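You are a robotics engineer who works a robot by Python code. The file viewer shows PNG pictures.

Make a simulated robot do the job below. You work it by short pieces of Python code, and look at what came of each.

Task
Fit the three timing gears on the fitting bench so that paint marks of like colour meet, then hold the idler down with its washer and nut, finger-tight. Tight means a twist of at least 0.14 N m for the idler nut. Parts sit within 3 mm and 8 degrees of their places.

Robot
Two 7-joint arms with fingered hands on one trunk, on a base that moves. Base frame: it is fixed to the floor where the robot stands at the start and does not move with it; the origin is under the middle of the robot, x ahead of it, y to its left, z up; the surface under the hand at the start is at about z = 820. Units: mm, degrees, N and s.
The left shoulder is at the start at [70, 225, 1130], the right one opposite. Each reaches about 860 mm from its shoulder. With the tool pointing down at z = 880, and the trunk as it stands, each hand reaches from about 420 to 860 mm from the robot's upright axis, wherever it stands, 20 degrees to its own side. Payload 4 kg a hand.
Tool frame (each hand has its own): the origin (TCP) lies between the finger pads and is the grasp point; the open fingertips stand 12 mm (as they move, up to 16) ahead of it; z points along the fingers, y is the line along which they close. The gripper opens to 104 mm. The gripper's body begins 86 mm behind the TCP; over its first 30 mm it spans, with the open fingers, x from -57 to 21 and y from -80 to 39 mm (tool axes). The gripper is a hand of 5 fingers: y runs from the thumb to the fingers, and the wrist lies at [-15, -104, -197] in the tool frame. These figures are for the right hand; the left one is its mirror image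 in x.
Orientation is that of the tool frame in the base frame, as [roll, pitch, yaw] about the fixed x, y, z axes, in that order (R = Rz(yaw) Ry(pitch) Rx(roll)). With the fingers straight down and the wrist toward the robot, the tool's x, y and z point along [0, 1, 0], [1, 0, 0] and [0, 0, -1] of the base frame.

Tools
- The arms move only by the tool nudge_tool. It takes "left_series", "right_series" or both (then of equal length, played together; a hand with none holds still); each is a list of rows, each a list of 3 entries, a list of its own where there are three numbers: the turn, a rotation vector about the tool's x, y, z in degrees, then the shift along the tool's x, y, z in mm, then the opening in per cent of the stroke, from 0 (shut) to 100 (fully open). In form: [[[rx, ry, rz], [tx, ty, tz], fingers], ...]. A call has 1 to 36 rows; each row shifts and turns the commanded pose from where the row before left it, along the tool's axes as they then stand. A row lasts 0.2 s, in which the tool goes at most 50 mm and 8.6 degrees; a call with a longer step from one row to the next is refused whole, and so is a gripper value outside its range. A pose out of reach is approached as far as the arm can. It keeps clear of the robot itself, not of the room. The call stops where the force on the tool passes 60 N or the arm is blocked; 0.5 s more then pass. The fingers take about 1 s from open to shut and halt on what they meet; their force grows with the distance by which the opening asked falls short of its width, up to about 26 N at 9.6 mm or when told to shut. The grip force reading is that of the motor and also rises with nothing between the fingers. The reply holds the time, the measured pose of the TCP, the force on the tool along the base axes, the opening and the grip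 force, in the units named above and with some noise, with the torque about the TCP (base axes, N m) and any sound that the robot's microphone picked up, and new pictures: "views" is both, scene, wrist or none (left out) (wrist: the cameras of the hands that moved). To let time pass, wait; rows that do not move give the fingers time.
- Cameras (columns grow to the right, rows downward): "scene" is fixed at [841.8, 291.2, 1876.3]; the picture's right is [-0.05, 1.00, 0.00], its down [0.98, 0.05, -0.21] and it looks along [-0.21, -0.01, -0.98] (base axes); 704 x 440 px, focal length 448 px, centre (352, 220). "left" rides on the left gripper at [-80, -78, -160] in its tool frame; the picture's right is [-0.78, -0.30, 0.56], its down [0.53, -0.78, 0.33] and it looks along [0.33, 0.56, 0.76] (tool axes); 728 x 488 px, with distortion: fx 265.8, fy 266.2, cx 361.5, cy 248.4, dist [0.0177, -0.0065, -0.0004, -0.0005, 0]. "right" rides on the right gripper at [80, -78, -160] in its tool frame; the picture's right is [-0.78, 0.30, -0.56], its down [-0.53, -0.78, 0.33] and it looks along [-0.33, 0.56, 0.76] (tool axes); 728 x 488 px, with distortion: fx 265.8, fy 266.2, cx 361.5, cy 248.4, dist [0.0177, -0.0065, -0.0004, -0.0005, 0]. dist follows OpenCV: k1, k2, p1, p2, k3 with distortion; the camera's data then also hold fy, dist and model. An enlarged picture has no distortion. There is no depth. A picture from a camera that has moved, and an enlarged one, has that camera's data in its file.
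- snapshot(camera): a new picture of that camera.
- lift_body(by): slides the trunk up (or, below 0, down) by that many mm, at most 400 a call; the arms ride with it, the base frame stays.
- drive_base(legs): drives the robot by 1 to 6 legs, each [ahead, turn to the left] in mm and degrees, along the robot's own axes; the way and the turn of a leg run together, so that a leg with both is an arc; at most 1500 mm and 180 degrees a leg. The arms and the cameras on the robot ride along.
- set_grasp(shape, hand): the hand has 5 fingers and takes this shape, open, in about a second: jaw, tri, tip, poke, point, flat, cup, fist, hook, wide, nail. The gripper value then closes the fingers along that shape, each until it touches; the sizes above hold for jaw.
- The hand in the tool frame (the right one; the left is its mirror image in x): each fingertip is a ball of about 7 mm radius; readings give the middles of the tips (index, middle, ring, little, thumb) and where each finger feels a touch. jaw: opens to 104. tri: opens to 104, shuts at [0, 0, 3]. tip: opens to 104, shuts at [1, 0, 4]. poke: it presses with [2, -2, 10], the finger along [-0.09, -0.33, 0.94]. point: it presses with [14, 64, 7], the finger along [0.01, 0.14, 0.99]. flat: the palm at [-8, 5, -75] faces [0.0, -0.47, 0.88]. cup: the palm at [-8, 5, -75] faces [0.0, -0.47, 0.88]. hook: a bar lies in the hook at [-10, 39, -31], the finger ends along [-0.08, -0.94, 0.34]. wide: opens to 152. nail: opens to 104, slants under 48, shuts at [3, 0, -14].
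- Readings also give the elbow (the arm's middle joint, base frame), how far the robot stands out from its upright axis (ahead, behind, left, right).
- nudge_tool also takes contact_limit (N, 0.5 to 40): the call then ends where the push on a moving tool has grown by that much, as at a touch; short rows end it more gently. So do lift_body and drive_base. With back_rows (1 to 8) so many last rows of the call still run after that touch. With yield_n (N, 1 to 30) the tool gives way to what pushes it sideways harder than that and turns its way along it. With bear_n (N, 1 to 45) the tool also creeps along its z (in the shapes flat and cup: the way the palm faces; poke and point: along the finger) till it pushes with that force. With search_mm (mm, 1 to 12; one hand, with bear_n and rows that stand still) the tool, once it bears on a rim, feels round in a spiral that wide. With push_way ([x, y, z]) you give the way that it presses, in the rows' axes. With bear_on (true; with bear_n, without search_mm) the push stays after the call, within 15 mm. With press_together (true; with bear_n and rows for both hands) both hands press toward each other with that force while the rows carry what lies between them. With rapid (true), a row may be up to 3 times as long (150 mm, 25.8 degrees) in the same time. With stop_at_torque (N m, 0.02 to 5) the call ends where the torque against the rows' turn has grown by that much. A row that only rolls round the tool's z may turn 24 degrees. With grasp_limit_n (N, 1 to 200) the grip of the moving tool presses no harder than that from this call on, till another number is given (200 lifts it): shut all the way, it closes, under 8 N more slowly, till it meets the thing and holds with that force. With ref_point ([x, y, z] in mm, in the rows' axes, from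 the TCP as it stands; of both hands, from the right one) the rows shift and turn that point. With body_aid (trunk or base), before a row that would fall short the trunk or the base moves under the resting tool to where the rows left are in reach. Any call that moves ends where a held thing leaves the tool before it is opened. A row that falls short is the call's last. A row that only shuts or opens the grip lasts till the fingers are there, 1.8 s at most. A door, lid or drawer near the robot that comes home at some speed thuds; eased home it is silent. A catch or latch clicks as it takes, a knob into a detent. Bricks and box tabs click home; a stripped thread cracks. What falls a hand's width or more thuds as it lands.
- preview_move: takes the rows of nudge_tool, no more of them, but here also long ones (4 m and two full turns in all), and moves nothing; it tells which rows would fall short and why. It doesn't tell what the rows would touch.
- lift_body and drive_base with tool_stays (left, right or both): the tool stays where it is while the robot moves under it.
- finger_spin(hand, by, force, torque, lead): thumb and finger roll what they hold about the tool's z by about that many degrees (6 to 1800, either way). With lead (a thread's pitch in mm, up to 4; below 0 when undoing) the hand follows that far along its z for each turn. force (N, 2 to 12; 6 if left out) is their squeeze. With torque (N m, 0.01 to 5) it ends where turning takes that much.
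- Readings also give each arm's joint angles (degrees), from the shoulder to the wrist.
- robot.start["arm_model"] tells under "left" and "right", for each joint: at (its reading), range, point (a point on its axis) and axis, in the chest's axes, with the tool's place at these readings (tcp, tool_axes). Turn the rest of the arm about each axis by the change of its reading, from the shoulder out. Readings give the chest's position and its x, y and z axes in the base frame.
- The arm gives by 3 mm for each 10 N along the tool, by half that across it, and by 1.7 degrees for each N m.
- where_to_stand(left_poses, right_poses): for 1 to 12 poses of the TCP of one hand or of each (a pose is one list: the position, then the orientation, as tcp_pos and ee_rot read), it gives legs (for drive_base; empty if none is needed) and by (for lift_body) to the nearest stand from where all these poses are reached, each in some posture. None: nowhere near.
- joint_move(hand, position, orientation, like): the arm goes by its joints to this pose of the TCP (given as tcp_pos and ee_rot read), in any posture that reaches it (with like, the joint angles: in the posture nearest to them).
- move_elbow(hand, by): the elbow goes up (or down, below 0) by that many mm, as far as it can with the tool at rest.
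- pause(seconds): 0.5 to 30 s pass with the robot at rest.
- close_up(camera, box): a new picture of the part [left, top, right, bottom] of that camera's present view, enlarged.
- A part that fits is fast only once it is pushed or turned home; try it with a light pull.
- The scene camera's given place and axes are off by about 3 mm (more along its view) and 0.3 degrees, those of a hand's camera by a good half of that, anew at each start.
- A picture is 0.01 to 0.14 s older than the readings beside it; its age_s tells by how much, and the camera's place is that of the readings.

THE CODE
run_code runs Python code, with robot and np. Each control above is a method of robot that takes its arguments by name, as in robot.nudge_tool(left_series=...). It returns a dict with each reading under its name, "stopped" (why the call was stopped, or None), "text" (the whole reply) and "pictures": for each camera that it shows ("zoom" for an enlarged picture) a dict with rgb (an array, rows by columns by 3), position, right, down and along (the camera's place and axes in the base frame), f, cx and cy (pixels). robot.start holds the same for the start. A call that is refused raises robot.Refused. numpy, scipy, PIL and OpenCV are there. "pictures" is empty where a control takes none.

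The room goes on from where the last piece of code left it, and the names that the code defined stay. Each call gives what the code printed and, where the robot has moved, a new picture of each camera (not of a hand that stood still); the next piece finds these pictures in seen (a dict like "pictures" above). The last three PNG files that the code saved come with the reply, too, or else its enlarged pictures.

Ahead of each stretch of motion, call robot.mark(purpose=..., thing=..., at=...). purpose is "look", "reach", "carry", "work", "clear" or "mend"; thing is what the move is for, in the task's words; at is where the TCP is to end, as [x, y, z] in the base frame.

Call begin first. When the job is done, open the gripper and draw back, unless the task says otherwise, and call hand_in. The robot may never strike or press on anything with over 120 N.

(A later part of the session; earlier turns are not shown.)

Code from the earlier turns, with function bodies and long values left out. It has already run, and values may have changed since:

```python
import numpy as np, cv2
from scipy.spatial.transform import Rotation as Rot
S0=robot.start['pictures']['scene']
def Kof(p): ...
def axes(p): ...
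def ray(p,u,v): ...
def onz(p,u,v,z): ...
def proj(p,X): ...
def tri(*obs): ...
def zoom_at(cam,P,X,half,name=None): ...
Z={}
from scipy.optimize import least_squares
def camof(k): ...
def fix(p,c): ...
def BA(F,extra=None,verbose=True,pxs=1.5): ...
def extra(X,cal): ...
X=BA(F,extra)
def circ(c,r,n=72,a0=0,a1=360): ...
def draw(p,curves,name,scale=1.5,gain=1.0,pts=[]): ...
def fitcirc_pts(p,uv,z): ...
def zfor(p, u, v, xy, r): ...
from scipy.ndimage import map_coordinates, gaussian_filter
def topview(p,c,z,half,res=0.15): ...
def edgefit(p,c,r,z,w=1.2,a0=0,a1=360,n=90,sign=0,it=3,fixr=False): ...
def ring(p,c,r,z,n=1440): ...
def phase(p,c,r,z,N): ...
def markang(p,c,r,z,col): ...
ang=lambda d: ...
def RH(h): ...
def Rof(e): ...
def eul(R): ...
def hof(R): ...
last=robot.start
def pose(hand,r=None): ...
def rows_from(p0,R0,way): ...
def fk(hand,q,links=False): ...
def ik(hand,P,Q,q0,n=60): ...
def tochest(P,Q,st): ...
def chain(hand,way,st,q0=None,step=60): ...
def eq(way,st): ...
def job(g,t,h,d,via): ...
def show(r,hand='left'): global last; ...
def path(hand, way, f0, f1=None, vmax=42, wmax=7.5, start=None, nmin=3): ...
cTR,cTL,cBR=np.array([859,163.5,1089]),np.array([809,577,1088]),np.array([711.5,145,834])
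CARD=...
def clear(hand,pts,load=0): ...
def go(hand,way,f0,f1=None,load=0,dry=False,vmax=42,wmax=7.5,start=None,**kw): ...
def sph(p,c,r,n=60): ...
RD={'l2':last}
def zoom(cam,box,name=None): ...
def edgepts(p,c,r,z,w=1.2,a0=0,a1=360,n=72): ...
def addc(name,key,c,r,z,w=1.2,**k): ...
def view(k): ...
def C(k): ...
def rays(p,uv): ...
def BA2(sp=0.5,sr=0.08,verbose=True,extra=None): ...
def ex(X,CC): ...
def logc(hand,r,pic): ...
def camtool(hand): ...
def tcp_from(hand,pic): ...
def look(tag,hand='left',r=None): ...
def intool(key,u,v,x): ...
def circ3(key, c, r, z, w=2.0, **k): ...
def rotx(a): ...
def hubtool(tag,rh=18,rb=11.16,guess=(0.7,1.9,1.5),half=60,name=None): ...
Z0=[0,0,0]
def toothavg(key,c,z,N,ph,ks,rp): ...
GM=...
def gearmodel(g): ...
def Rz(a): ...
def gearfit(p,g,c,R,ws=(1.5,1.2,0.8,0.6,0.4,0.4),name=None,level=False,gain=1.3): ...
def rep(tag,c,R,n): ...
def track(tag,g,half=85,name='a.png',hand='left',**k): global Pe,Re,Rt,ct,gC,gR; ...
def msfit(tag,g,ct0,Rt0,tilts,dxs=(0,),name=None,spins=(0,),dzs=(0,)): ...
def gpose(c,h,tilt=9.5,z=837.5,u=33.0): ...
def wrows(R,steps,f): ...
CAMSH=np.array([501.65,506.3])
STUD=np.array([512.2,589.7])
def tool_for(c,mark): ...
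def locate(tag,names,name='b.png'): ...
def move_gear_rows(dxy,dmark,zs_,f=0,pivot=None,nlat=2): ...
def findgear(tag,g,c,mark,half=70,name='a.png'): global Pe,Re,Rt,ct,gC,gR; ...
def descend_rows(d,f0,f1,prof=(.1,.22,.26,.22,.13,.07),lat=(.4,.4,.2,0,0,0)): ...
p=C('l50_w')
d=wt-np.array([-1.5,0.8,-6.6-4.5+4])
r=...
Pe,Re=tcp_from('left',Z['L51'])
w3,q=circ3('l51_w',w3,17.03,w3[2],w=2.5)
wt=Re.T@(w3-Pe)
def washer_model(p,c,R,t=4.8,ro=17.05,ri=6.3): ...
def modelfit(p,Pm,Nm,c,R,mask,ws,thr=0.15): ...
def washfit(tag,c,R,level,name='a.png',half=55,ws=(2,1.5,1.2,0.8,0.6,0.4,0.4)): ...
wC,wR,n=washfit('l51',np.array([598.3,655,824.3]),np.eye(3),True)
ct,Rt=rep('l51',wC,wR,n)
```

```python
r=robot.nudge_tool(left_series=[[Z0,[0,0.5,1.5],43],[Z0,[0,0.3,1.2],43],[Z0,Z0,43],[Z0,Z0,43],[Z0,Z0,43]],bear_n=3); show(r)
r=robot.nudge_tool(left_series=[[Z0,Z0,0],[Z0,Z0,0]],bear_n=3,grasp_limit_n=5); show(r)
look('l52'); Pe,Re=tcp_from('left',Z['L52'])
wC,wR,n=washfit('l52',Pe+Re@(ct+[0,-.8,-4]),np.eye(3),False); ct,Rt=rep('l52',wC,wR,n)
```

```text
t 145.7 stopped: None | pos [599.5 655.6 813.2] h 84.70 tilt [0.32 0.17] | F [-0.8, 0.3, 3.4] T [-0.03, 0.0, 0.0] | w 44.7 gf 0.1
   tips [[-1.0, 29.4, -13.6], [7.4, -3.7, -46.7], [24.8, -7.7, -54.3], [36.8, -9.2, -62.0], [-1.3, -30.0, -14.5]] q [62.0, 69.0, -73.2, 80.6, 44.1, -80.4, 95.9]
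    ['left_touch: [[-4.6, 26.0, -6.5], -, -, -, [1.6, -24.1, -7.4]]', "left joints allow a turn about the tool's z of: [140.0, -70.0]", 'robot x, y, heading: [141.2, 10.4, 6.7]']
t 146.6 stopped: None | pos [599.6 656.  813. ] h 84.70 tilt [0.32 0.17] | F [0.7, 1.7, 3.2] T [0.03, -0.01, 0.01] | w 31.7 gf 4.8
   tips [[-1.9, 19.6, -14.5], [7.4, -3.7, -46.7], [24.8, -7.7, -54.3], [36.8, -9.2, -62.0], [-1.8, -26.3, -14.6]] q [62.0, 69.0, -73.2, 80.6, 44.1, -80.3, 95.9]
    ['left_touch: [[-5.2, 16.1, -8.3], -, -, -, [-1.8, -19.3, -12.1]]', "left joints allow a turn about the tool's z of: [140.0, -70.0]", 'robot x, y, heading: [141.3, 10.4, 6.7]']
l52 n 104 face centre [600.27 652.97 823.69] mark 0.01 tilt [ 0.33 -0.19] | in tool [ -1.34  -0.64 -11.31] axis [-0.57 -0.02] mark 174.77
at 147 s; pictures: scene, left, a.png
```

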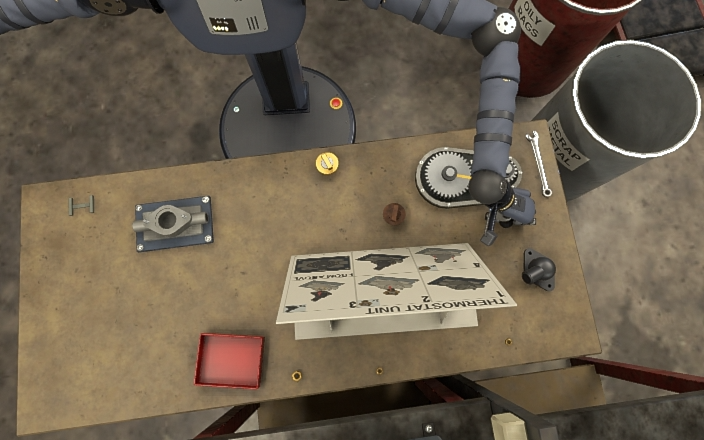

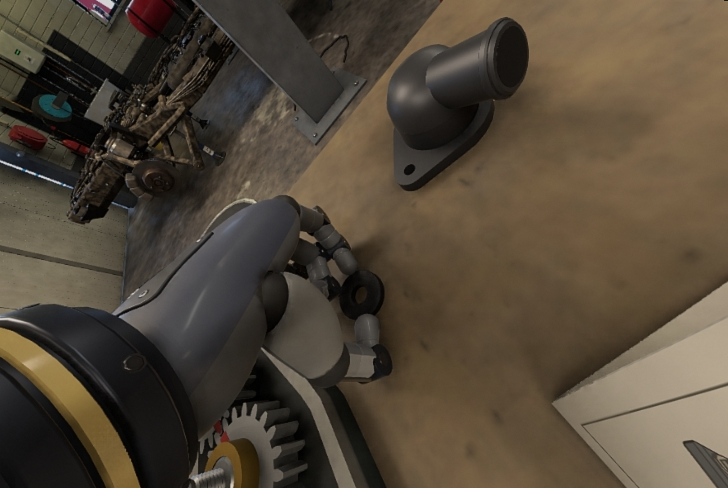

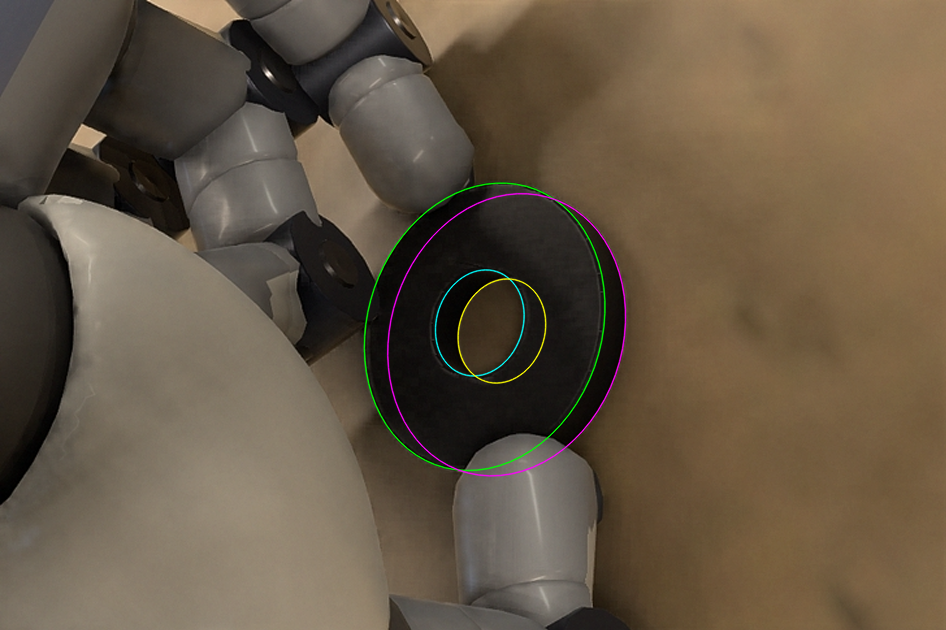

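```python
robot.mark(purpose='carry',thing='idler washer',at=[512,590,865])
r=robot.nudge_tool(left_series=[[Z0,[0,0,-z],0] for z in (4,8,8,4)]); show(r)
look('l53'); Pe,Re=tcp_from('left',Z['L53'])
wC,wR,n=washfit('l53',Pe+Re@ct,Re@Rt,False,ws=(2.5,2,2,1.5,1.2,0.8,0.6,0.4,0.4)); ct,Rt=rep('l53',wC,wR,n)
```

```text
t 147.8 stopped: None | pos [596.4 654.1 835.2] h 84.70 tilt [0.21 0.08] | F [0.5, -0.2, -0.8] T [0.0, -0.01, 0.02] | w 28.1 gf 5.4
   tips [[-1.8, 21.0, -14.5], [7.4, -4.0, -56.5], [24.8, -5.7, -63.2], [37.1, -6.2, -69.2], [-2.0, -23.1, -15.2]] q [63.6, 70.0, -71.9, 82.3, 44.8, -83.1, 94.3]
    ['left_touch: [[-0.4, 17.0, -8.1], -, -, -, [-0.6, -17.0, -8.3]]', "left joints allow a turn about the tool's z of: [140.0, -80.0]", 'robot x, y, heading: [141.2, 10.4, 6.7]']
l53 n 114 face centre [599.38 653.61 843.87] mark 0.03 tilt [1.24 1.55] | in tool [-1.59  0.86 -9.34] axis [-1.22  1.71] mark 174.78
at 148 s; pictures: scene, left, a.png
```

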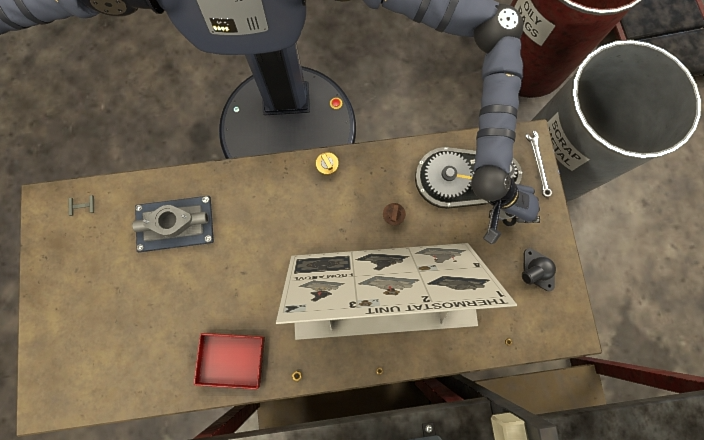

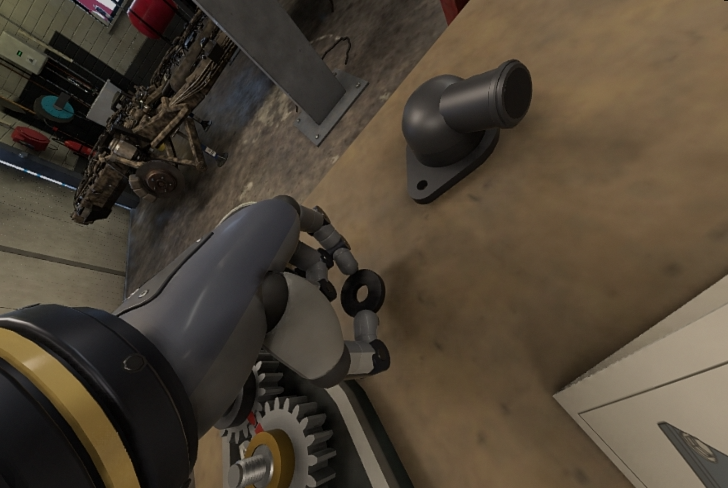

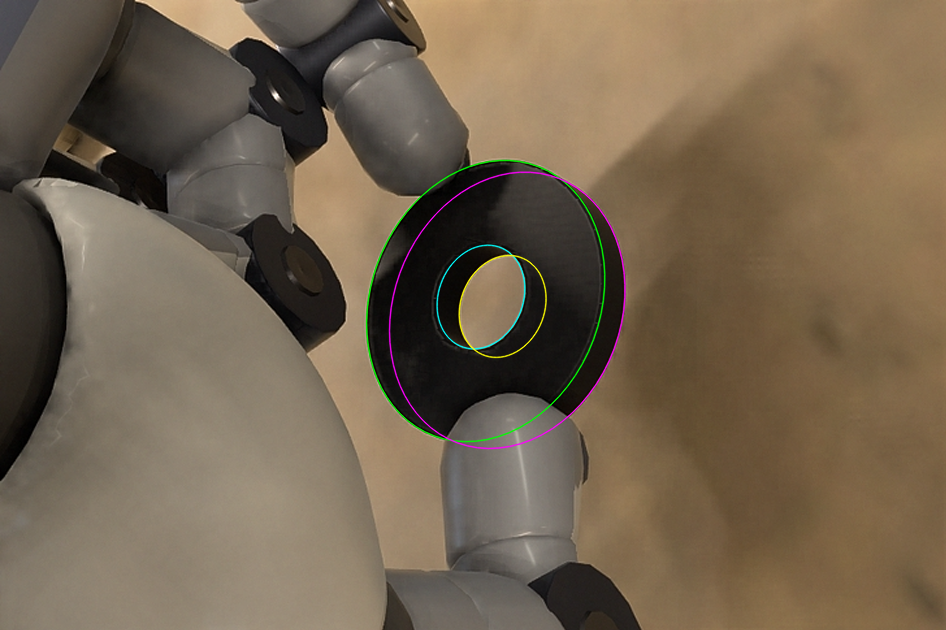

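```python
way=[tool_for([594,650,885],0),tool_for([555,621,908],0),tool_for([*STUD,897],0)]
r=go('left',way,0,start=(Pe,Re),vmax=20,wmax=5)
if r:
    look('l54'); Pe,Re=tcp_from('left',Z['L54'])
    wC,wR,n=washfit('l54',Pe+Re@ct,Re@Rt,False,ws=(2,1.5,1.2,0.8,0.6,0.4,0.4),half=70); ct,Rt=rep('l54',wC,wR,n)
    W,sh=locate('l54','BCD'); top=W([*STUD,887]); print('err',wC-4.8*wR[:,2]-top)
```

```text
10 rows; card clearance [38.  0.  9.] every row is in reach
t 150.2 stopped: None | pos [513.5 591.1 888.1] h 84.74 tilt [1.54 1.46] | F [0.3, 0.1, -0.3] T [-0.01, -0.01, 0.01] | w 28.1 gf 5.0
   tips [[-1.8, 21.0, -14.5], [8.8, -2.3, -56.9], [24.3, -6.6, -63.3], [37.1, -6.2, -69.2], [-2.0, -23.1, -15.2]] q [61.7, 85.5, -69.1, 112.7, 47.6, -93.5, 106.1]
    ['left_touch: [[-0.3, 17.1, -7.8], -, -, -, [-0.6, -17.3, -7.8]]', "left joints allow a turn about the tool's z of: [250.0, -80.0]", 'robot x, y, heading: [141.2, 10.4, 6.7]']
l54 n 80 face centre [512.81 591.52 897.94] mark -0.06 tilt [-0.01 -0.23] | in tool [-1.65  0.83 -9.37] axis [-1.42  1.51] mark 174.79
Traceback (most recent call last):
  File "code85", line 7, in <module>
    W,sh=locate('l54','BCD'); top=W([*STUD,887]); print('err',wC-4.8*wR[:,2]-top)
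         ~~~~~~^^^^^^^^^^^^^
  File "code62", line 5, in locate
    kk=tag+'_sc'+k; Z[kk]=zoom_at('left',Z[K],SC[k],22); p=C(kk)
                          ~~~~~~~^^^^^^^^^^^^^^^^^^^^^^
  File "code5", line 7, in zoom_at
    r=robot.close_up(camera=cam,box=[int(round(b)) for b in box]); p=r['pictures']['zoom']
Refused: 510 is not a number from 0 to 488
at 150 s; pictures: scene, left, a.png
```

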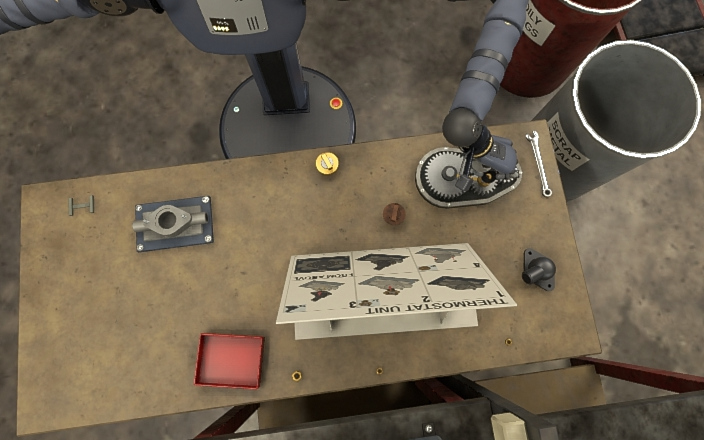

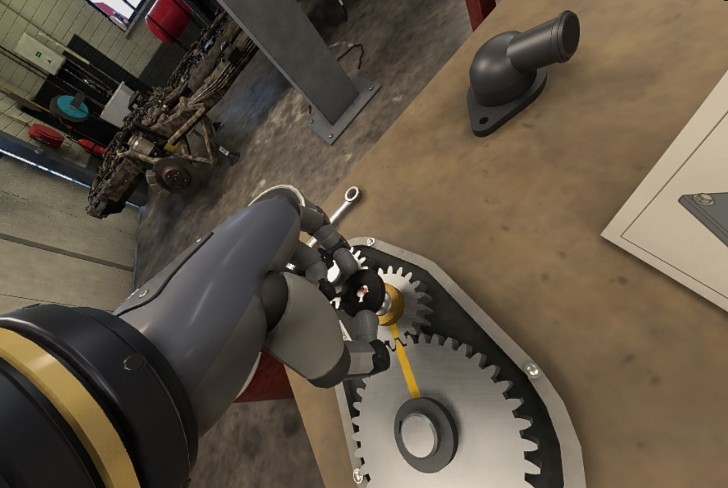

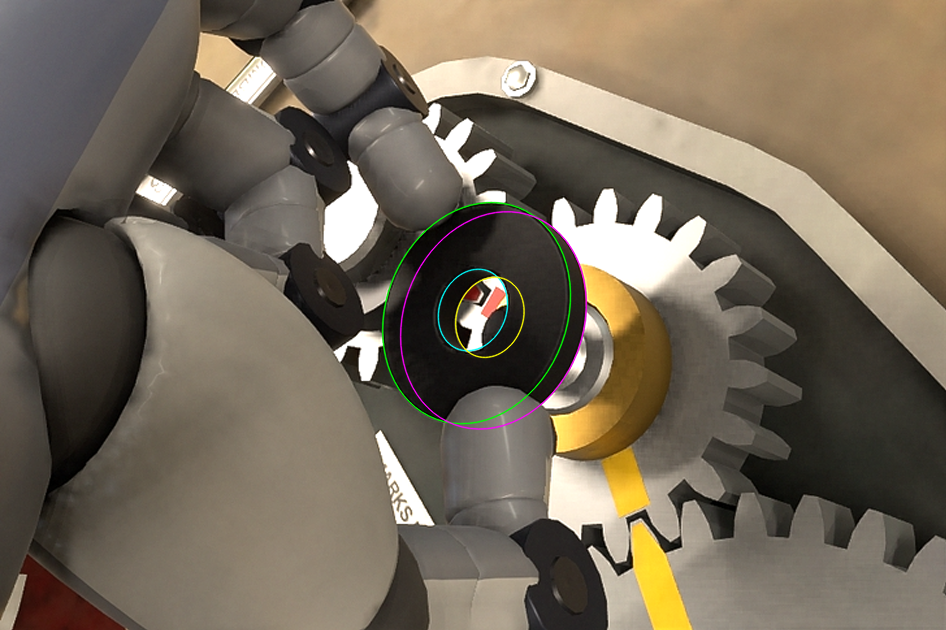

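```python
W,sh=locate('l54','CDG'); top=W([*STUD,887]); print('err',wC-4.8*wR[:,2]-top)
Z['l54_cs']=zoom_at('left',Z['L54'],[*CAMSH,877.8],35); cp=W([*CAMSH,877.8]); print(cp,edgefit(C('l54_cs'),cp,9.48,cp[2],w=.8))
draw(C('l54_w'),[circ(top,4.96),circ(W([*STUD,870]),10)],'a.png',scale=1.3)
```

```text
C [-0.13  0.59] 4.19 0.98
   D [-0.43  1.04] 4.19 0.8
   G [-0.51  0.49] 4.18 0.83
   shift [-0.11  0.54  0.58  0.04] res [-0.    0.03  0.02 -0.02 -0.02 -0.01  0.03  0.04]
err [0.79 1.29 5.55]
[501.54 506.84 878.38] (array([501.68, 506.9 ]), 9.44, 0.96)
at 150 s; pictures: b.png, a.png
```

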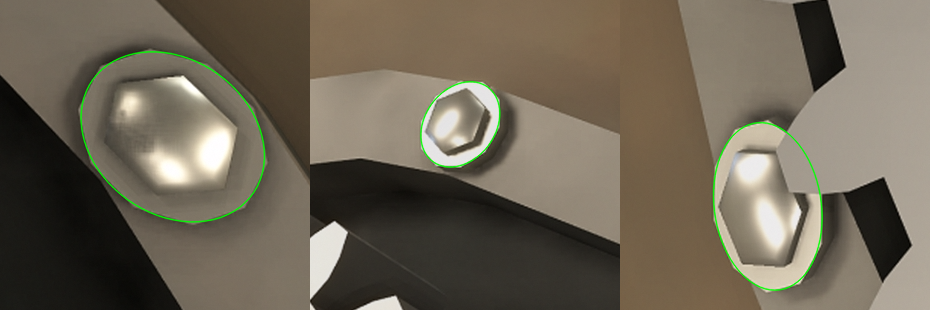

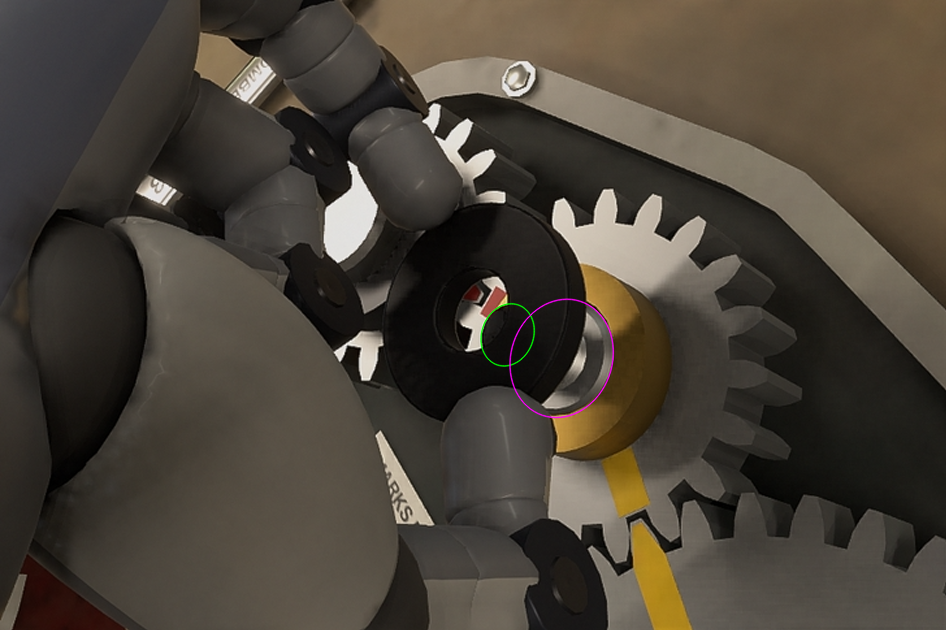

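```python
err=wC-4.8*wR[:,2]-top
r=robot.nudge_tool(left_series=wrows(Re,[[-err[0]*.6,-err[1]*.6,-1.5],[-err[0]*.4,-err[1]*.4,-1.7],[0,0,-1.0]],0)); show(r)
look('l55'); Pe,Re=tcp_from('left',Z['L55'])
wC,wR,n=washfit('l55',Pe+Re@ct,Re@Rt,False,ws=(1.2,0.8,0.6,0.4,0.4),half=60); ct,Rt=rep('l55',wC,wR,n)
W,sh=locate('l55','CDG',None); top=W([*STUD,887]); err=wC-4.8*wR[:,2]-top; print('err',err)
```

```text
t 151.1 stopped: None | pos [511.9 590.4 884.5] h 84.74 tilt [1.53 1.36] | F [-0.6, 0.1, 0.3] T [0.0, -0.03, -0.05] | w 28.1 gf 5.0
   tips [[-1.8, 21.0, -14.5], [8.8, -2.3, -56.9], [24.3, -6.6, -63.3], [37.1, -6.2, -69.2], [-2.0, -23.1, -15.2]] q [61.2, 85.5, -69.4, 112.8, 47.3, -93.1, 106.7]
    ['left_touch: [[-1.1, 16.5, -8.4], -, -, -, [-0.9, -17.5, -8.1]]', "left joints allow a turn about the tool's z of: [250.0, -80.0]", 'robot x, y, heading: [141.2, 10.4, 6.7]']
l55 n 76 face centre [512.5  589.72 893.01] mark -0.14 tilt [0.14 0.13] | in tool [-1.67  0.82 -9.47] axis [-1.48  1.8 ] mark 174.79
   C [ 0.04 -0.48] 4.17 0.98
   D [ 0.25 -0.55] 4.15 0.77
   G [ 0.04 -0.28] 4.17 0.83
   shift [-0.01 -0.39 -0.12 -0.08] res [-0.03 -0.01 -0.01  0.03  0.04 -0.02 -0.06 -0.01]
err [0.18 0.42 1.33]
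at 151 s; pictures: scene, left, a.png
```

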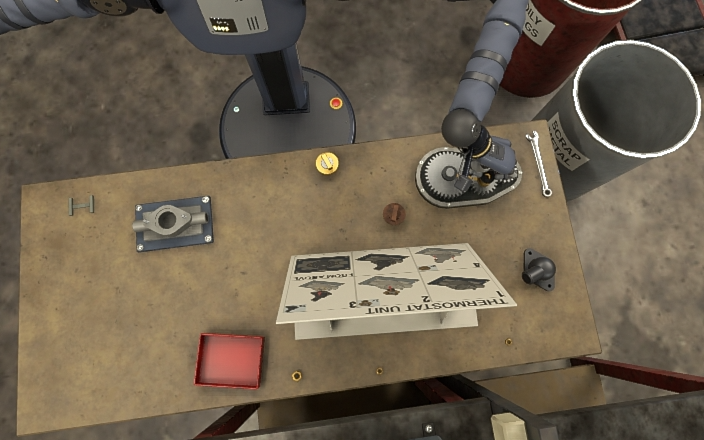

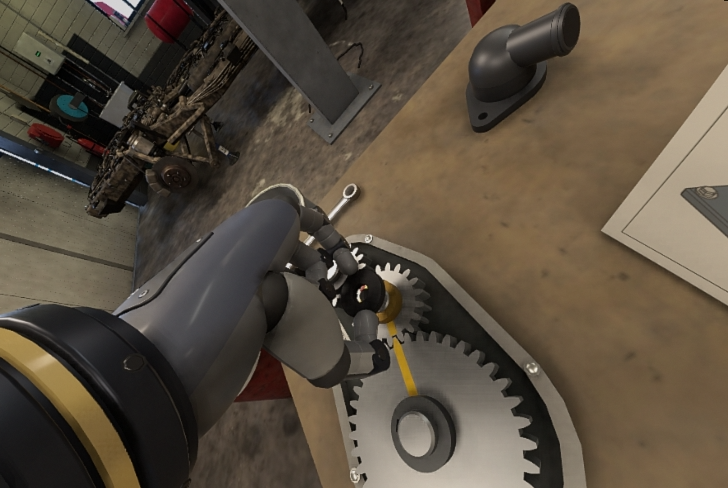

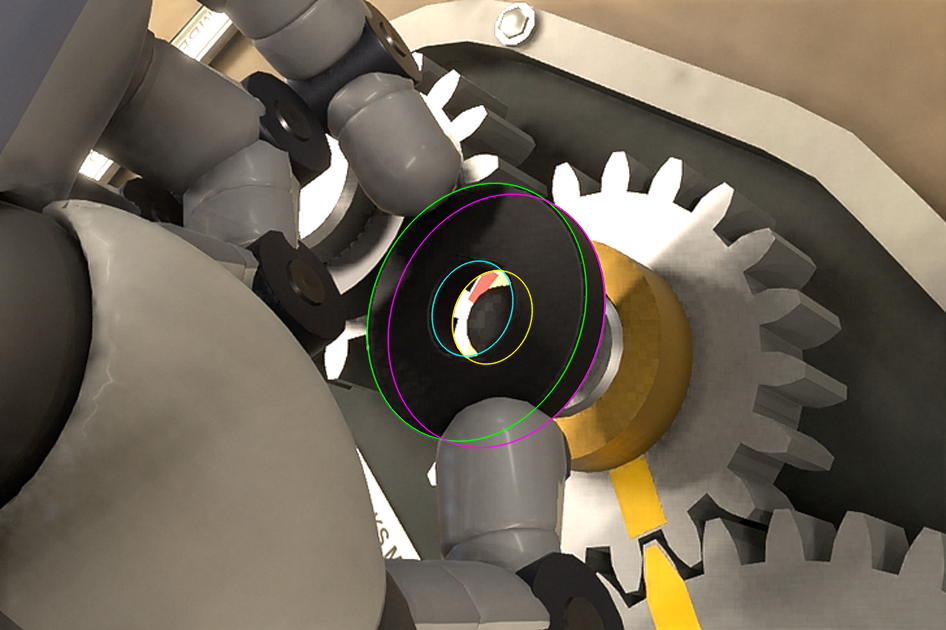

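```python
steps=[[-err[0],-err[1],-0.6]]+[[0,0,-z] for z in (1.2,1.5,2,2.5,3,3,2,1.3,1,0.7)]
r=robot.nudge_tool(left_series=wrows(Re,steps,0),contact_limit=2.5); show(r)
look('l56'); Pe,Re=tcp_from('left',Z['L56'])
wC,wR,n=washfit('l56',Pe+Re@ct,Re@Rt,False,ws=(1.5,1.2,0.8,0.6,0.4,0.4),half=60); rep('l56',wC,wR,n)
W,sh=locate('l56','CD',None); print('to seat',wC-4.8*wR[:,2]-W([*STUD,870]))
```

```text
t 153.6 stopped: None | pos [512.2 589.8 865.9] h 84.74 tilt [1.53 1.36] | F [-0.4, 0.3, 1.1] T [-0.01, 0.0, 0.01] | w 28.2 gf 5.0
   tips [[-1.8, 21.0, -14.5], [8.8, -2.3, -56.9], [24.3, -6.6, -63.3], [37.1, -6.2, -69.2], [-2.0, -23.1, -15.2]] q [59.3, 84.9, -70.5, 112.2, 45.9, -91.0, 108.4]
    ['left_touch: [[-1.1, 17.4, -8.5], -, -, -, [-0.6, -17.3, -8.3]]', "left joints allow a turn about the tool's z of: [80.0, -80.0]", 'robot x, y, heading: [141.2, 10.4, 6.7]']
l56 n 80 face centre [513.01 589.38 875.97] mark -0.10 tilt [-0.04 -0.24] | in tool [-1.43  1.12 -9.14] axis [-1.36  1.43] mark 174.78
   C [ 0.76 -0.75] 4.21 0.99
   D [0.5 0.3] 4.07 0.72
   shift [ 0.81 -0.77  1.19 -0.03] res [ 0.    0.01 -0.   -0.01 -0.02  0.09]
to seat [-0.03  0.48 -0.02]
at 154 s; pictures: scene, left, a.png
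```

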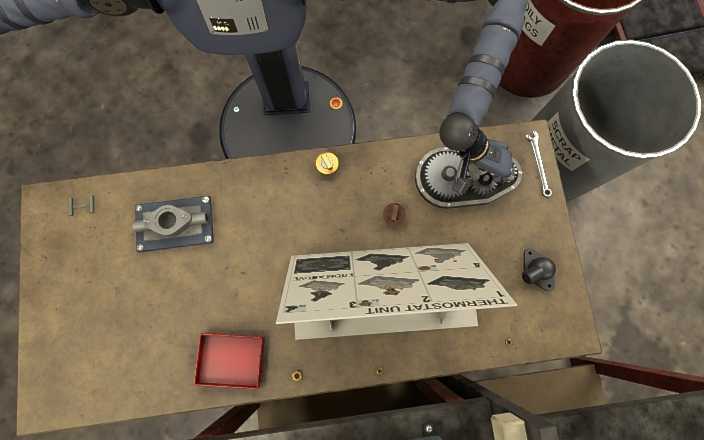

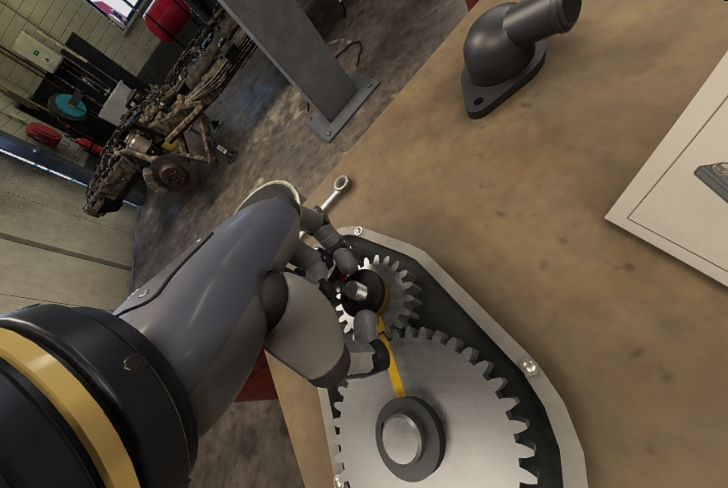

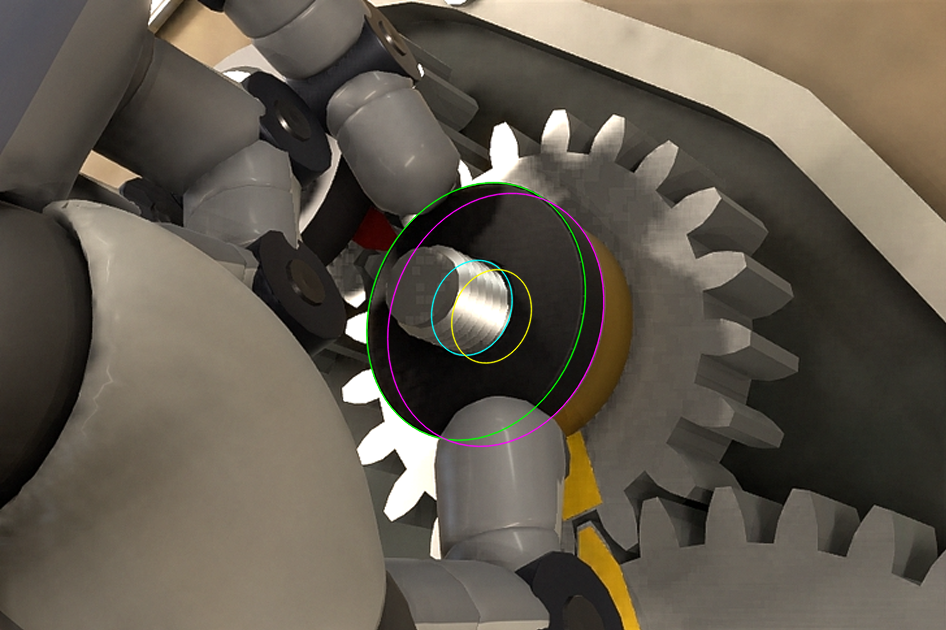

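```python
pn=C('s_nut'); zn=X['nut'][2]
cor=np.array([onz(pn,u,v,zn) for u,v in [(277,189),(292,267),(362,291),(422,238),(407,160),(338,136)]]); nW=cor.mean(0)
a6=np.degrees(np.angle(np.exp(6j*np.arctan2(*(cor-nW)[:,1::-1].T)).sum()))/6
print(nW,'corner radius',np.linalg.norm(cor-nW,axis=1),'corner angle',a6,'flat normals',[(a6+30+60*k) for k in range(3)])
print('hole',edgefit(pn,nW,6.8,zn,w=1))
print('tray',[tri((C('s_card'),*a),(C('r_card'),*b)) for a,b in [((131,392),(443,340))]],[onz(C('S0'),u,v,850) for u,v in [(265,337),(260,388)]])
print('bins',onz(S0,492,60,0),onz(S0,530,97,0),[onz(S0,u,v,z) for z in (700,850) for u,v in [(575,100),(640,42),(640,158),(570,0)]])
B0=np.array([141.2,10.4,0])
def pre(P,Q,turn): return B0+Rz(-turn)@(np.array(P,float)-B0),Rz(-turn)@Q
Pr,Rr=pose('right')
for turn in (50,56,62):
  for hn in (60,70,80):
    w=[([850,-50,1000],RH(hn)),([960,60,905],RH(hn)),([*nW[:2],870],RH(hn)),([*nW[:2],813],RH(hn)),([*nW[:2],870],RH(hn)),([900,20,930],RH(hn)),([680,40,950],RH(hn)),([560,300,950],RH(hn)),([*STUD,920],RH(hn)),([*STUD,868],RH(hn))]
    way=[(*pre(P,Q,turn),40) for P,Q in w]
    pv=robot.preview_move(right_series=rows_from(Pr,Rr,way))['text'].split('\n')[0][:150]
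    o=chain('right',w,(141.5,8,6.9+turn,2),q0=last['right_joint angles'])
    print(turn,hn,pv,np.round(clear('right',[(np.array(P,float),Q,0) for P,Q in w]),0),o[3],o[6][1],o[-1][1])
```

```text
[981.67 178.39 830.21] corner radius [10.72 10.58 10.47 10.67 10.56 10.47] corner angle 14.7964545708001 flat normals [np.float64(44.7964545708001), np.float64(104.79645457080011), np.float64(164.7964545708001)]
hole (array([981.77, 178.64]), 6.56, 0.82)
tray [(array([901.85,  97.33, 828.03]), [1.26, 1.26])] [array([900.2 , 103.09, 850.  ]), array([1007.96,  102.35,  850.  ])]
bins [-345.36  875.49    0.  ] [-168.51 1046.23    0.  ] [array([210.67, 892.18, 700.  ]), array([  15.29, 1091.21,  700.  ]), array([ 375.31, 1063.41,  700.  ]), array([-114.37,  892.73,  700.  ]), array([291.15, 815.55, 850.  ]), array([120.69, 989.2 , 850.  ]), array([434.79, 964.94, 850.  ]), array([  7.56, 816.02, 850.  ])]
50 60 every row is in reach [3. 2. 9.] (np.float64(0.0), array([ 46.,  56., -24.,  47.,  73., -59., -31.]), np.float64(45.0)) [ 33. 134. -58. 137.  97. -19.  14.] [ 73.   8. -73.  65.  39. -72.  53.]
50 70 every row is in reach [16.  2.  9.] (np.float64(100.9), array([-64., 119.,  28.,  53., 162., -32., -60.]), np.float64(2.0)) [-32.  51.  62. 133.  81. -91.  -3.] [-64. 145.  56.  85.  66. -39.  76.]
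50 80 every row is in reach [32.  2.  9.] (np.float64(122.6), array([-64., 119.,  31.,  50., 162., -39., -71.]), np.float64(2.0)) [-31.  52.  62. 130.  87. -91. -13.] [-64. 145.  55.  84.  72. -32.  62.]
56 60 right hand would fall short: row 8 (row 8: joint 4 at its end (1 is at the shoulder); short by 204.0 mm and 0.0 degrees; another posture of the arm re [3. 2. 9.] (np.float64(0.0), array([ 32.,  65., -17.,  52.,  80., -57., -30.]), np.float64(50.0)) [-37.  42.  73. 138.  76. -95.   3.] [-64. 145.  53.  86.  66. -46.  87.]
56 70 every row is in reach [16.  2.  9.] (np.float64(0.0), array([ 38.,  63., -18.,  44.,  85., -62., -46.]), np.float64(42.0)) [-37.  43.  74. 134.  82. -95.  -7.] [-64. 145.  52.  85.  68. -39.  76.]
56 80 every row is in reach [32.  2.  9.] (np.float64(72.7), array([-64., 111.,  28.,  51., 162., -40., -73.]), np.float64(2.0)) [-37.  45.  73. 130.  88. -95. -17.] [-64. 145.  51.  84.  74. -32.  62.]
62 60 right hand would fall short: row 8, 9 (row 8: joint 4 at its end (1 is at the shoulder); short by 222.0 mm and 0.0 degrees; another posture of the arm [3. 2. 9.] (np.float64(0.0), array([  9.,  70.,   3.,  55.,  84., -56., -30.]), np.float64(53.0)) [-41.  35.  84. 138.  78. -98.  -1.] [-64. 145.  49.  88.  66. -46.  88.]
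62 70 right hand would fall short: row 8 (row 8: joint 4 at its end (1 is at the shoulder); short by 167.0 mm and 0.0 degrees; another posture of the arm re [16.  2.  9.] (np.float64(0.0), array([ 18.,  70.,  -5.,  48.,  92., -60., -46.]), np.float64(46.0)) [-41.  36.  84. 134.  84. -98. -11.] [-64. 145.  48.  87.  69. -39.  77.]
62 80 every row is in reach [32.  2.  9.] (np.float64(0.0), array([ 31.,  68., -11.,  37.,  94., -68., -62.]), np.float64(35.0)) [-42.  38.  84. 130.  90. -98. -20.] [-64. 145.  47.  86.  74. -32.  63.]
at 154 s; pictures: scene
```

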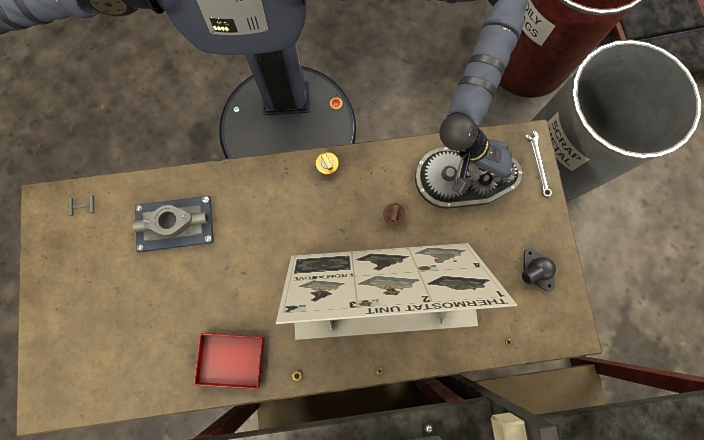

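```python
robot.mark(purpose='clear',thing='idler washer',at=[480,460,1060])
r=robot.nudge_tool(left_series=[[Z0,Z0,43]]); show(r)
r=go('left',[(Pe+[0,0,45],Re),([500,545,985],RH(62)),([480,460,1060],RH(35))],43,start=(Pe,Re),vmax=32)
Z['s_fit3']=zoom('scene',[450,150,530,200],'a.png')
if r and r['stopped'] is None:
    robot.mark(purpose='reach',thing='idler nut',at=[788,42,1090])
    r=robot.drive_base(legs=[[0,48]]); show(r,'right'); print(r['right_elbow'],r['left_elbow'],r['left_tcp_pos'],r['chest position'])
```

```text
t 155.1 stopped: None | pos [512.2 589.8 865.7] h 84.73 tilt [1.43 1.37] | F [-0.8, 0.2, -0.7] T [-0.03, 0.02, 0.0] | w 44.9 gf 0.1
   tips [[-1.6, 30.7, -13.6], [8.6, -4.3, -48.1], [24.7, -5.6, -56.1], [37.1, -6.7, -62.8], [-1.6, -29.1, -14.3]] q [59.3, 84.9, -70.5, 112.2, 45.9, -91.0, 108.4]
    ["left joints allow a turn about the tool's z of: [80.0, -80.0]", 'robot x, y, heading: [141.2, 10.4, 6.7]']
11 rows; card clearance [139.   0.   9.] every row is in reach
t 158.0 stopped: None | pos [ 479.9  459.4 1057.8] h 35.20 tilt [0.11 0.2 ] | F [-0.1, 0.4, 0.2] T [-0.01, 0.03, -0.02] | w 44.9 gf 0.1
   tips [[-1.6, 30.7, -13.6], [8.6, -4.3, -48.1], [25.5, -6.9, -54.6], [36.5, -7.8, -62.0], [-1.6, -29.1, -14.3]] q [76.2, 93.5, -48.2, 132.8, 75.4, -95.0, 63.7]
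    ["left joints allow a turn about the tool's z of: [140.0, -20.0]", 'robot x, y, heading: [141.2, 10.4, 6.7]']
t 160.8 stopped: None | pos [ 788.3   33.6 1090.1] h 54.10 tilt [-0.08  0.06] | F [0.3, -0.7, 0.5] T [0.02, -0.03, 0.01] | w 103.7 gf 0.1
   tips [[6.7, 57.4, 3.3], [-11.2, 58.4, 3.3], [-27.4, 59.7, -0.4], [-43.1, 56.9, -18.4], [0.0, -58.6, 1.9]] q [-2.2, 76.0, 46.8, 108.4, 81.8, -99.8, 8.2]
    ['robot x, y, heading: [142.8, 6.9, 54.1]']
[634.3, -247.5, 1063.6] [-271.1, 388.6, 1147.8] [39.9, 564.9, 1058.8] [141.4, 9.2, 1130.3]
at 161 s; pictures: scene, right, left, a.png
```

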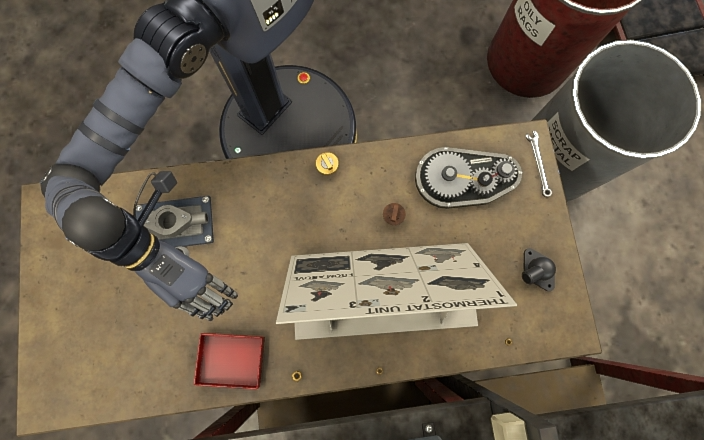

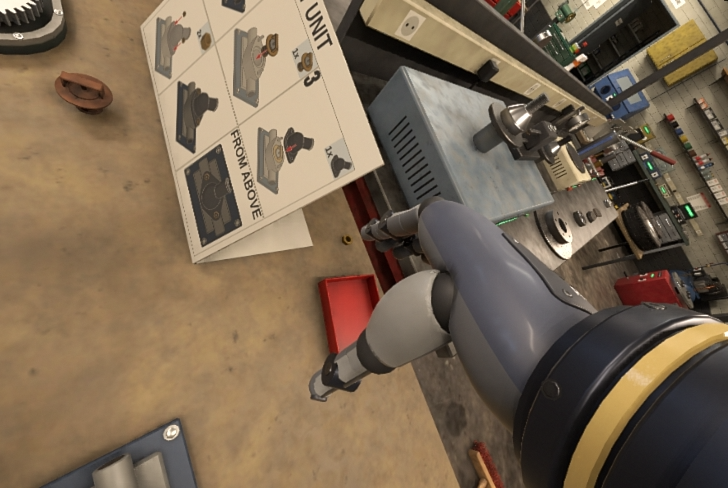

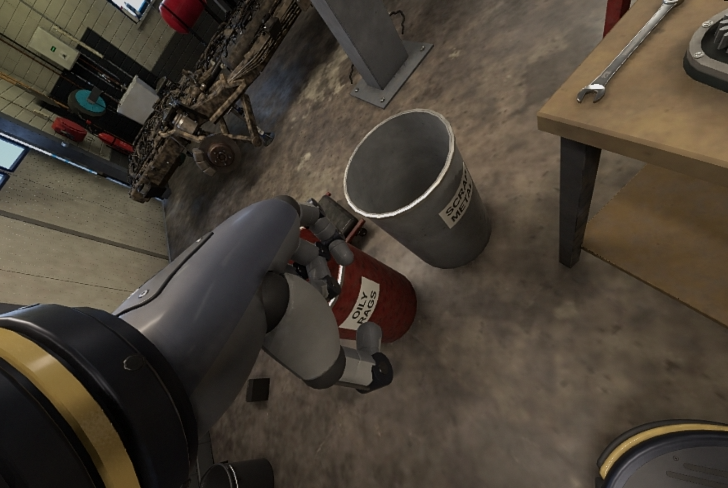

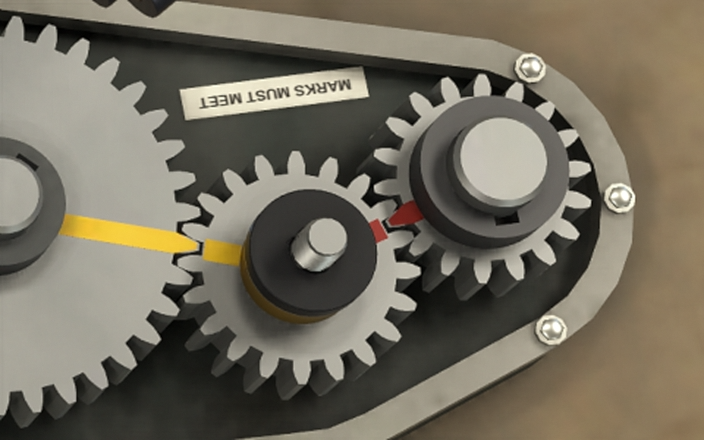

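```python
look('r2','right'); Z['r2_nut']=zoom_at('right',Z['R2'],nW,12)
print(proj(C('r2_nut'),nW),edgefit(C('r2_nut'),nW,6.56,nW[2],w=3))
def clear(hand,pts,load=0):
    m=-1 if hand=='left' else 1
    sp=[([0,0,0],max(load,15)),([6*m,50,-20],14),([-43*m,35,-35],14),([0,-50,-20],14),([-18*m,30,-55],42),([0,-50,-60],22),([-18*m,-20,-100],55),([-15*m,-60,-145],50),([-15*m,-104,-197],55),([85*m,-86,-171],28),([55*m,-95,-190],30)]
    d=[(np.linalg.norm(CARD-(P+R@np.array(c)),axis=1).min()-r,i,j) for i,(P,R,f) in enumerate(pts) for j,(c,r) in enumerate(sp)]
    return min(d)
CARD=np.array([cBR+(cTR-cBR)*a+(cTL-cTR)*b+[4,0,-2] for a in np.linspace(0,1,40) for b in np.linspace(0,1,50)]+[np.array([x,y,824.]) for x in np.linspace(720,905,20) for y in (168,200)]+[np.array([x,250,z]) for x in np.linspace(800,900,10) for z in np.linspace(824,980,12) if (x-800)/100+(z-824)/160<1.1])
for h in (45,52,58,65,75): print(h,[np.round(clear('right',[(np.r_[nW[:2],z],RH(h),0)]),0).tolist() for z in (813,835,860)])
robot.mark(purpose='reach',thing='idler nut',at=[982,178,814])
r=robot.set_grasp(shape='nail',hand='right'); show(r,'right')
r=go('right',[([880,30,985],RH(68)),([962,125,890],RH(76)),([*nW[:2],852],RH(72))],100,30,vmax=34)
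if r:
    print('elbow',r['right_elbow']); look('r3','right'); Pe,Re=tcp_from('right',Z['R3']); Z['r3_nut']=zoom_at('right',Z['R3'],nW,30,'a.png'); print(Pe)
```

```text
[[344.68 230.18]] (array([982.2 , 178.34]), 7.99, 0.39)
45 [[23.0, 0.0, 9.0], [12.0, 0.0, 9.0], [0.0, 0.0, 9.0]]
52 [[23.0, 0.0, 9.0], [12.0, 0.0, 9.0], [-1.0, 0.0, 9.0]]
58 [[25.0, 0.0, 9.0], [14.0, 0.0, 9.0], [3.0, 0.0, 9.0]]
65 [[32.0, 0.0, 9.0], [23.0, 0.0, 9.0], [13.0, 0.0, 9.0]]
75 [[48.0, 0.0, 9.0], [40.0, 0.0, 9.0], [31.0, 0.0, 9.0]]
t 161.7 stopped: None | pos [ 788.5   33.4 1089.8] h 54.10 tilt [-0.14 -0.02] | F [-0.7, 0.0, -0.1] T [-0.01, 0.01, 0.03] | w 103.4 gf 0.1
   tips [[0.1, 58.2, 2.8], [-8.5, -3.1, -47.2], [-24.8, -6.6, -53.2], [-36.0, -9.2, -57.3], [0.0, -58.6, 1.9]] q [-2.2, 76.0, 46.8, 108.4, 81.8, -99.8, 8.2]
    ['robot x, y, heading: [142.7, 6.9, 54.1]']
13 rows; card clearance [28. 12.  9.] every row is in reach
t 164.9 stopped: None | pos [983.4 178.4 853.4] h 72.00 tilt [ 0.25 -0.19] | F [0.3, 0.8, 0.0] T [-0.02, 0.04, 0.06] | w 31.9 gf 0.0
   tips [[2.1, 23.5, -13.5], [-9.0, -4.2, -47.1], [-24.5, -7.2, -55.0], [-35.1, -8.7, -61.7], [1.5, -23.0, -15.5]] q [58.9, 48.8, -21.1, 35.7, 69.7, -70.9, -49.6]
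    ["right joints allow a turn about the tool's z of: [120.0, -10.0]", 'robot x, y, heading: [142.7, 6.9, 54.1]']
elbow [677.2, -50.3, 1034.0]
[983.11 178.54 854.04]
at 165 s; pictures: scene, right, a.png
```

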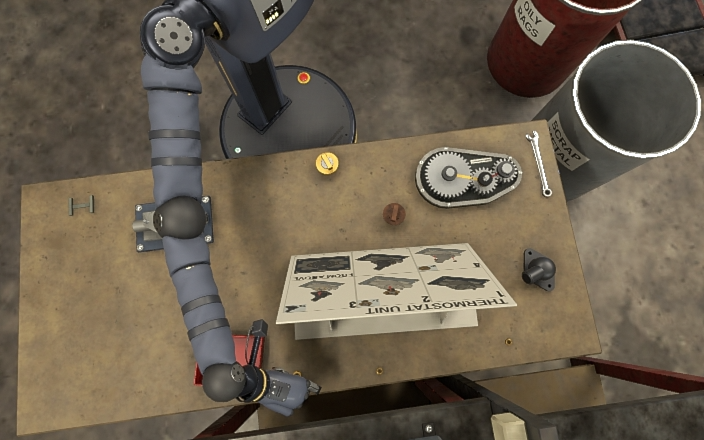

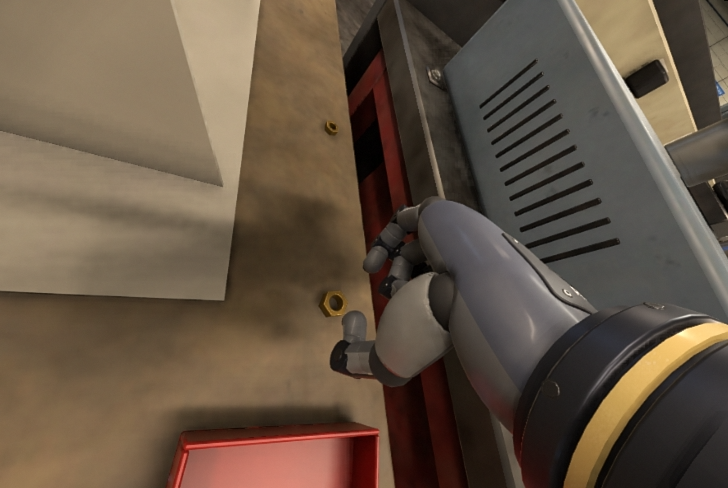

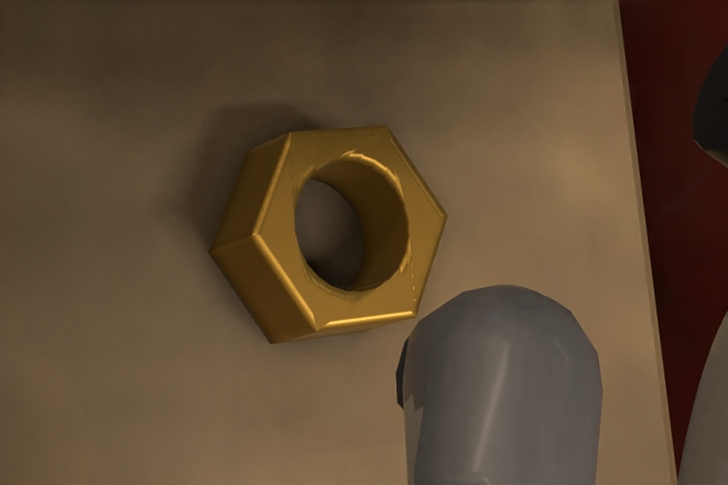

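```python
p=C('r3_nut')
topc=[(290,132),(388,125),(447,215),(416,317),(316,331),(253,235)]; botc={0:(249,150),5:(210,252),4:(273,343)}
a0=ang(onz(p,*topc[0],830)-onz(p,350,222,830)); print(a0)
def f(x):
    c=x[:3]; r=[]
    for k in range(6):
        P=c+10.58*np.array([np.cos(np.radians(x[3]-60*k)),np.sin(np.radians(x[3]-60*k)),0]); r+=list(proj(p,P)[0]-topc[k])
        if k in botc: r+=list(proj(p,P-[0,0,x[4]])[0]-botc[k])
    return r
s=least_squares(f,[*nW,a0,10]); print(s.x,np.abs(s.fun).max()); nC=s.x[:3]; print('in tool',Re.T@(nC-Pe))
Z['r3_t']=zoom('right',[320,225,410,345]); pp=C('r3_t')
tips=[Pe+Re@np.array(t) for t in last['right_fingertips']]
draw(pp,[sph(pp,tips[0],7.0),sph(pp,tips[4],8.2)],'a.png',scale=1.5,gain=1.3)
pp=C('l51_w'); P_,R_=tcp_from('left',Z['L51']); tl=[P_+R_@np.array(t) for t in RD['l51']['left_fingertips']]
draw(pp,[sph(pp,tl[0],7.0),sph(pp,tl[4],8.2)],'b.png',scale=1.2,gain=1.3)
```

```text
134.6540387043922
[979.28 177.08 837.19 135.     8.71] 1.120874423480359
in tool [ 3.25 -2.54 16.84]
at 165 s; pictures: a.png, b.png
```

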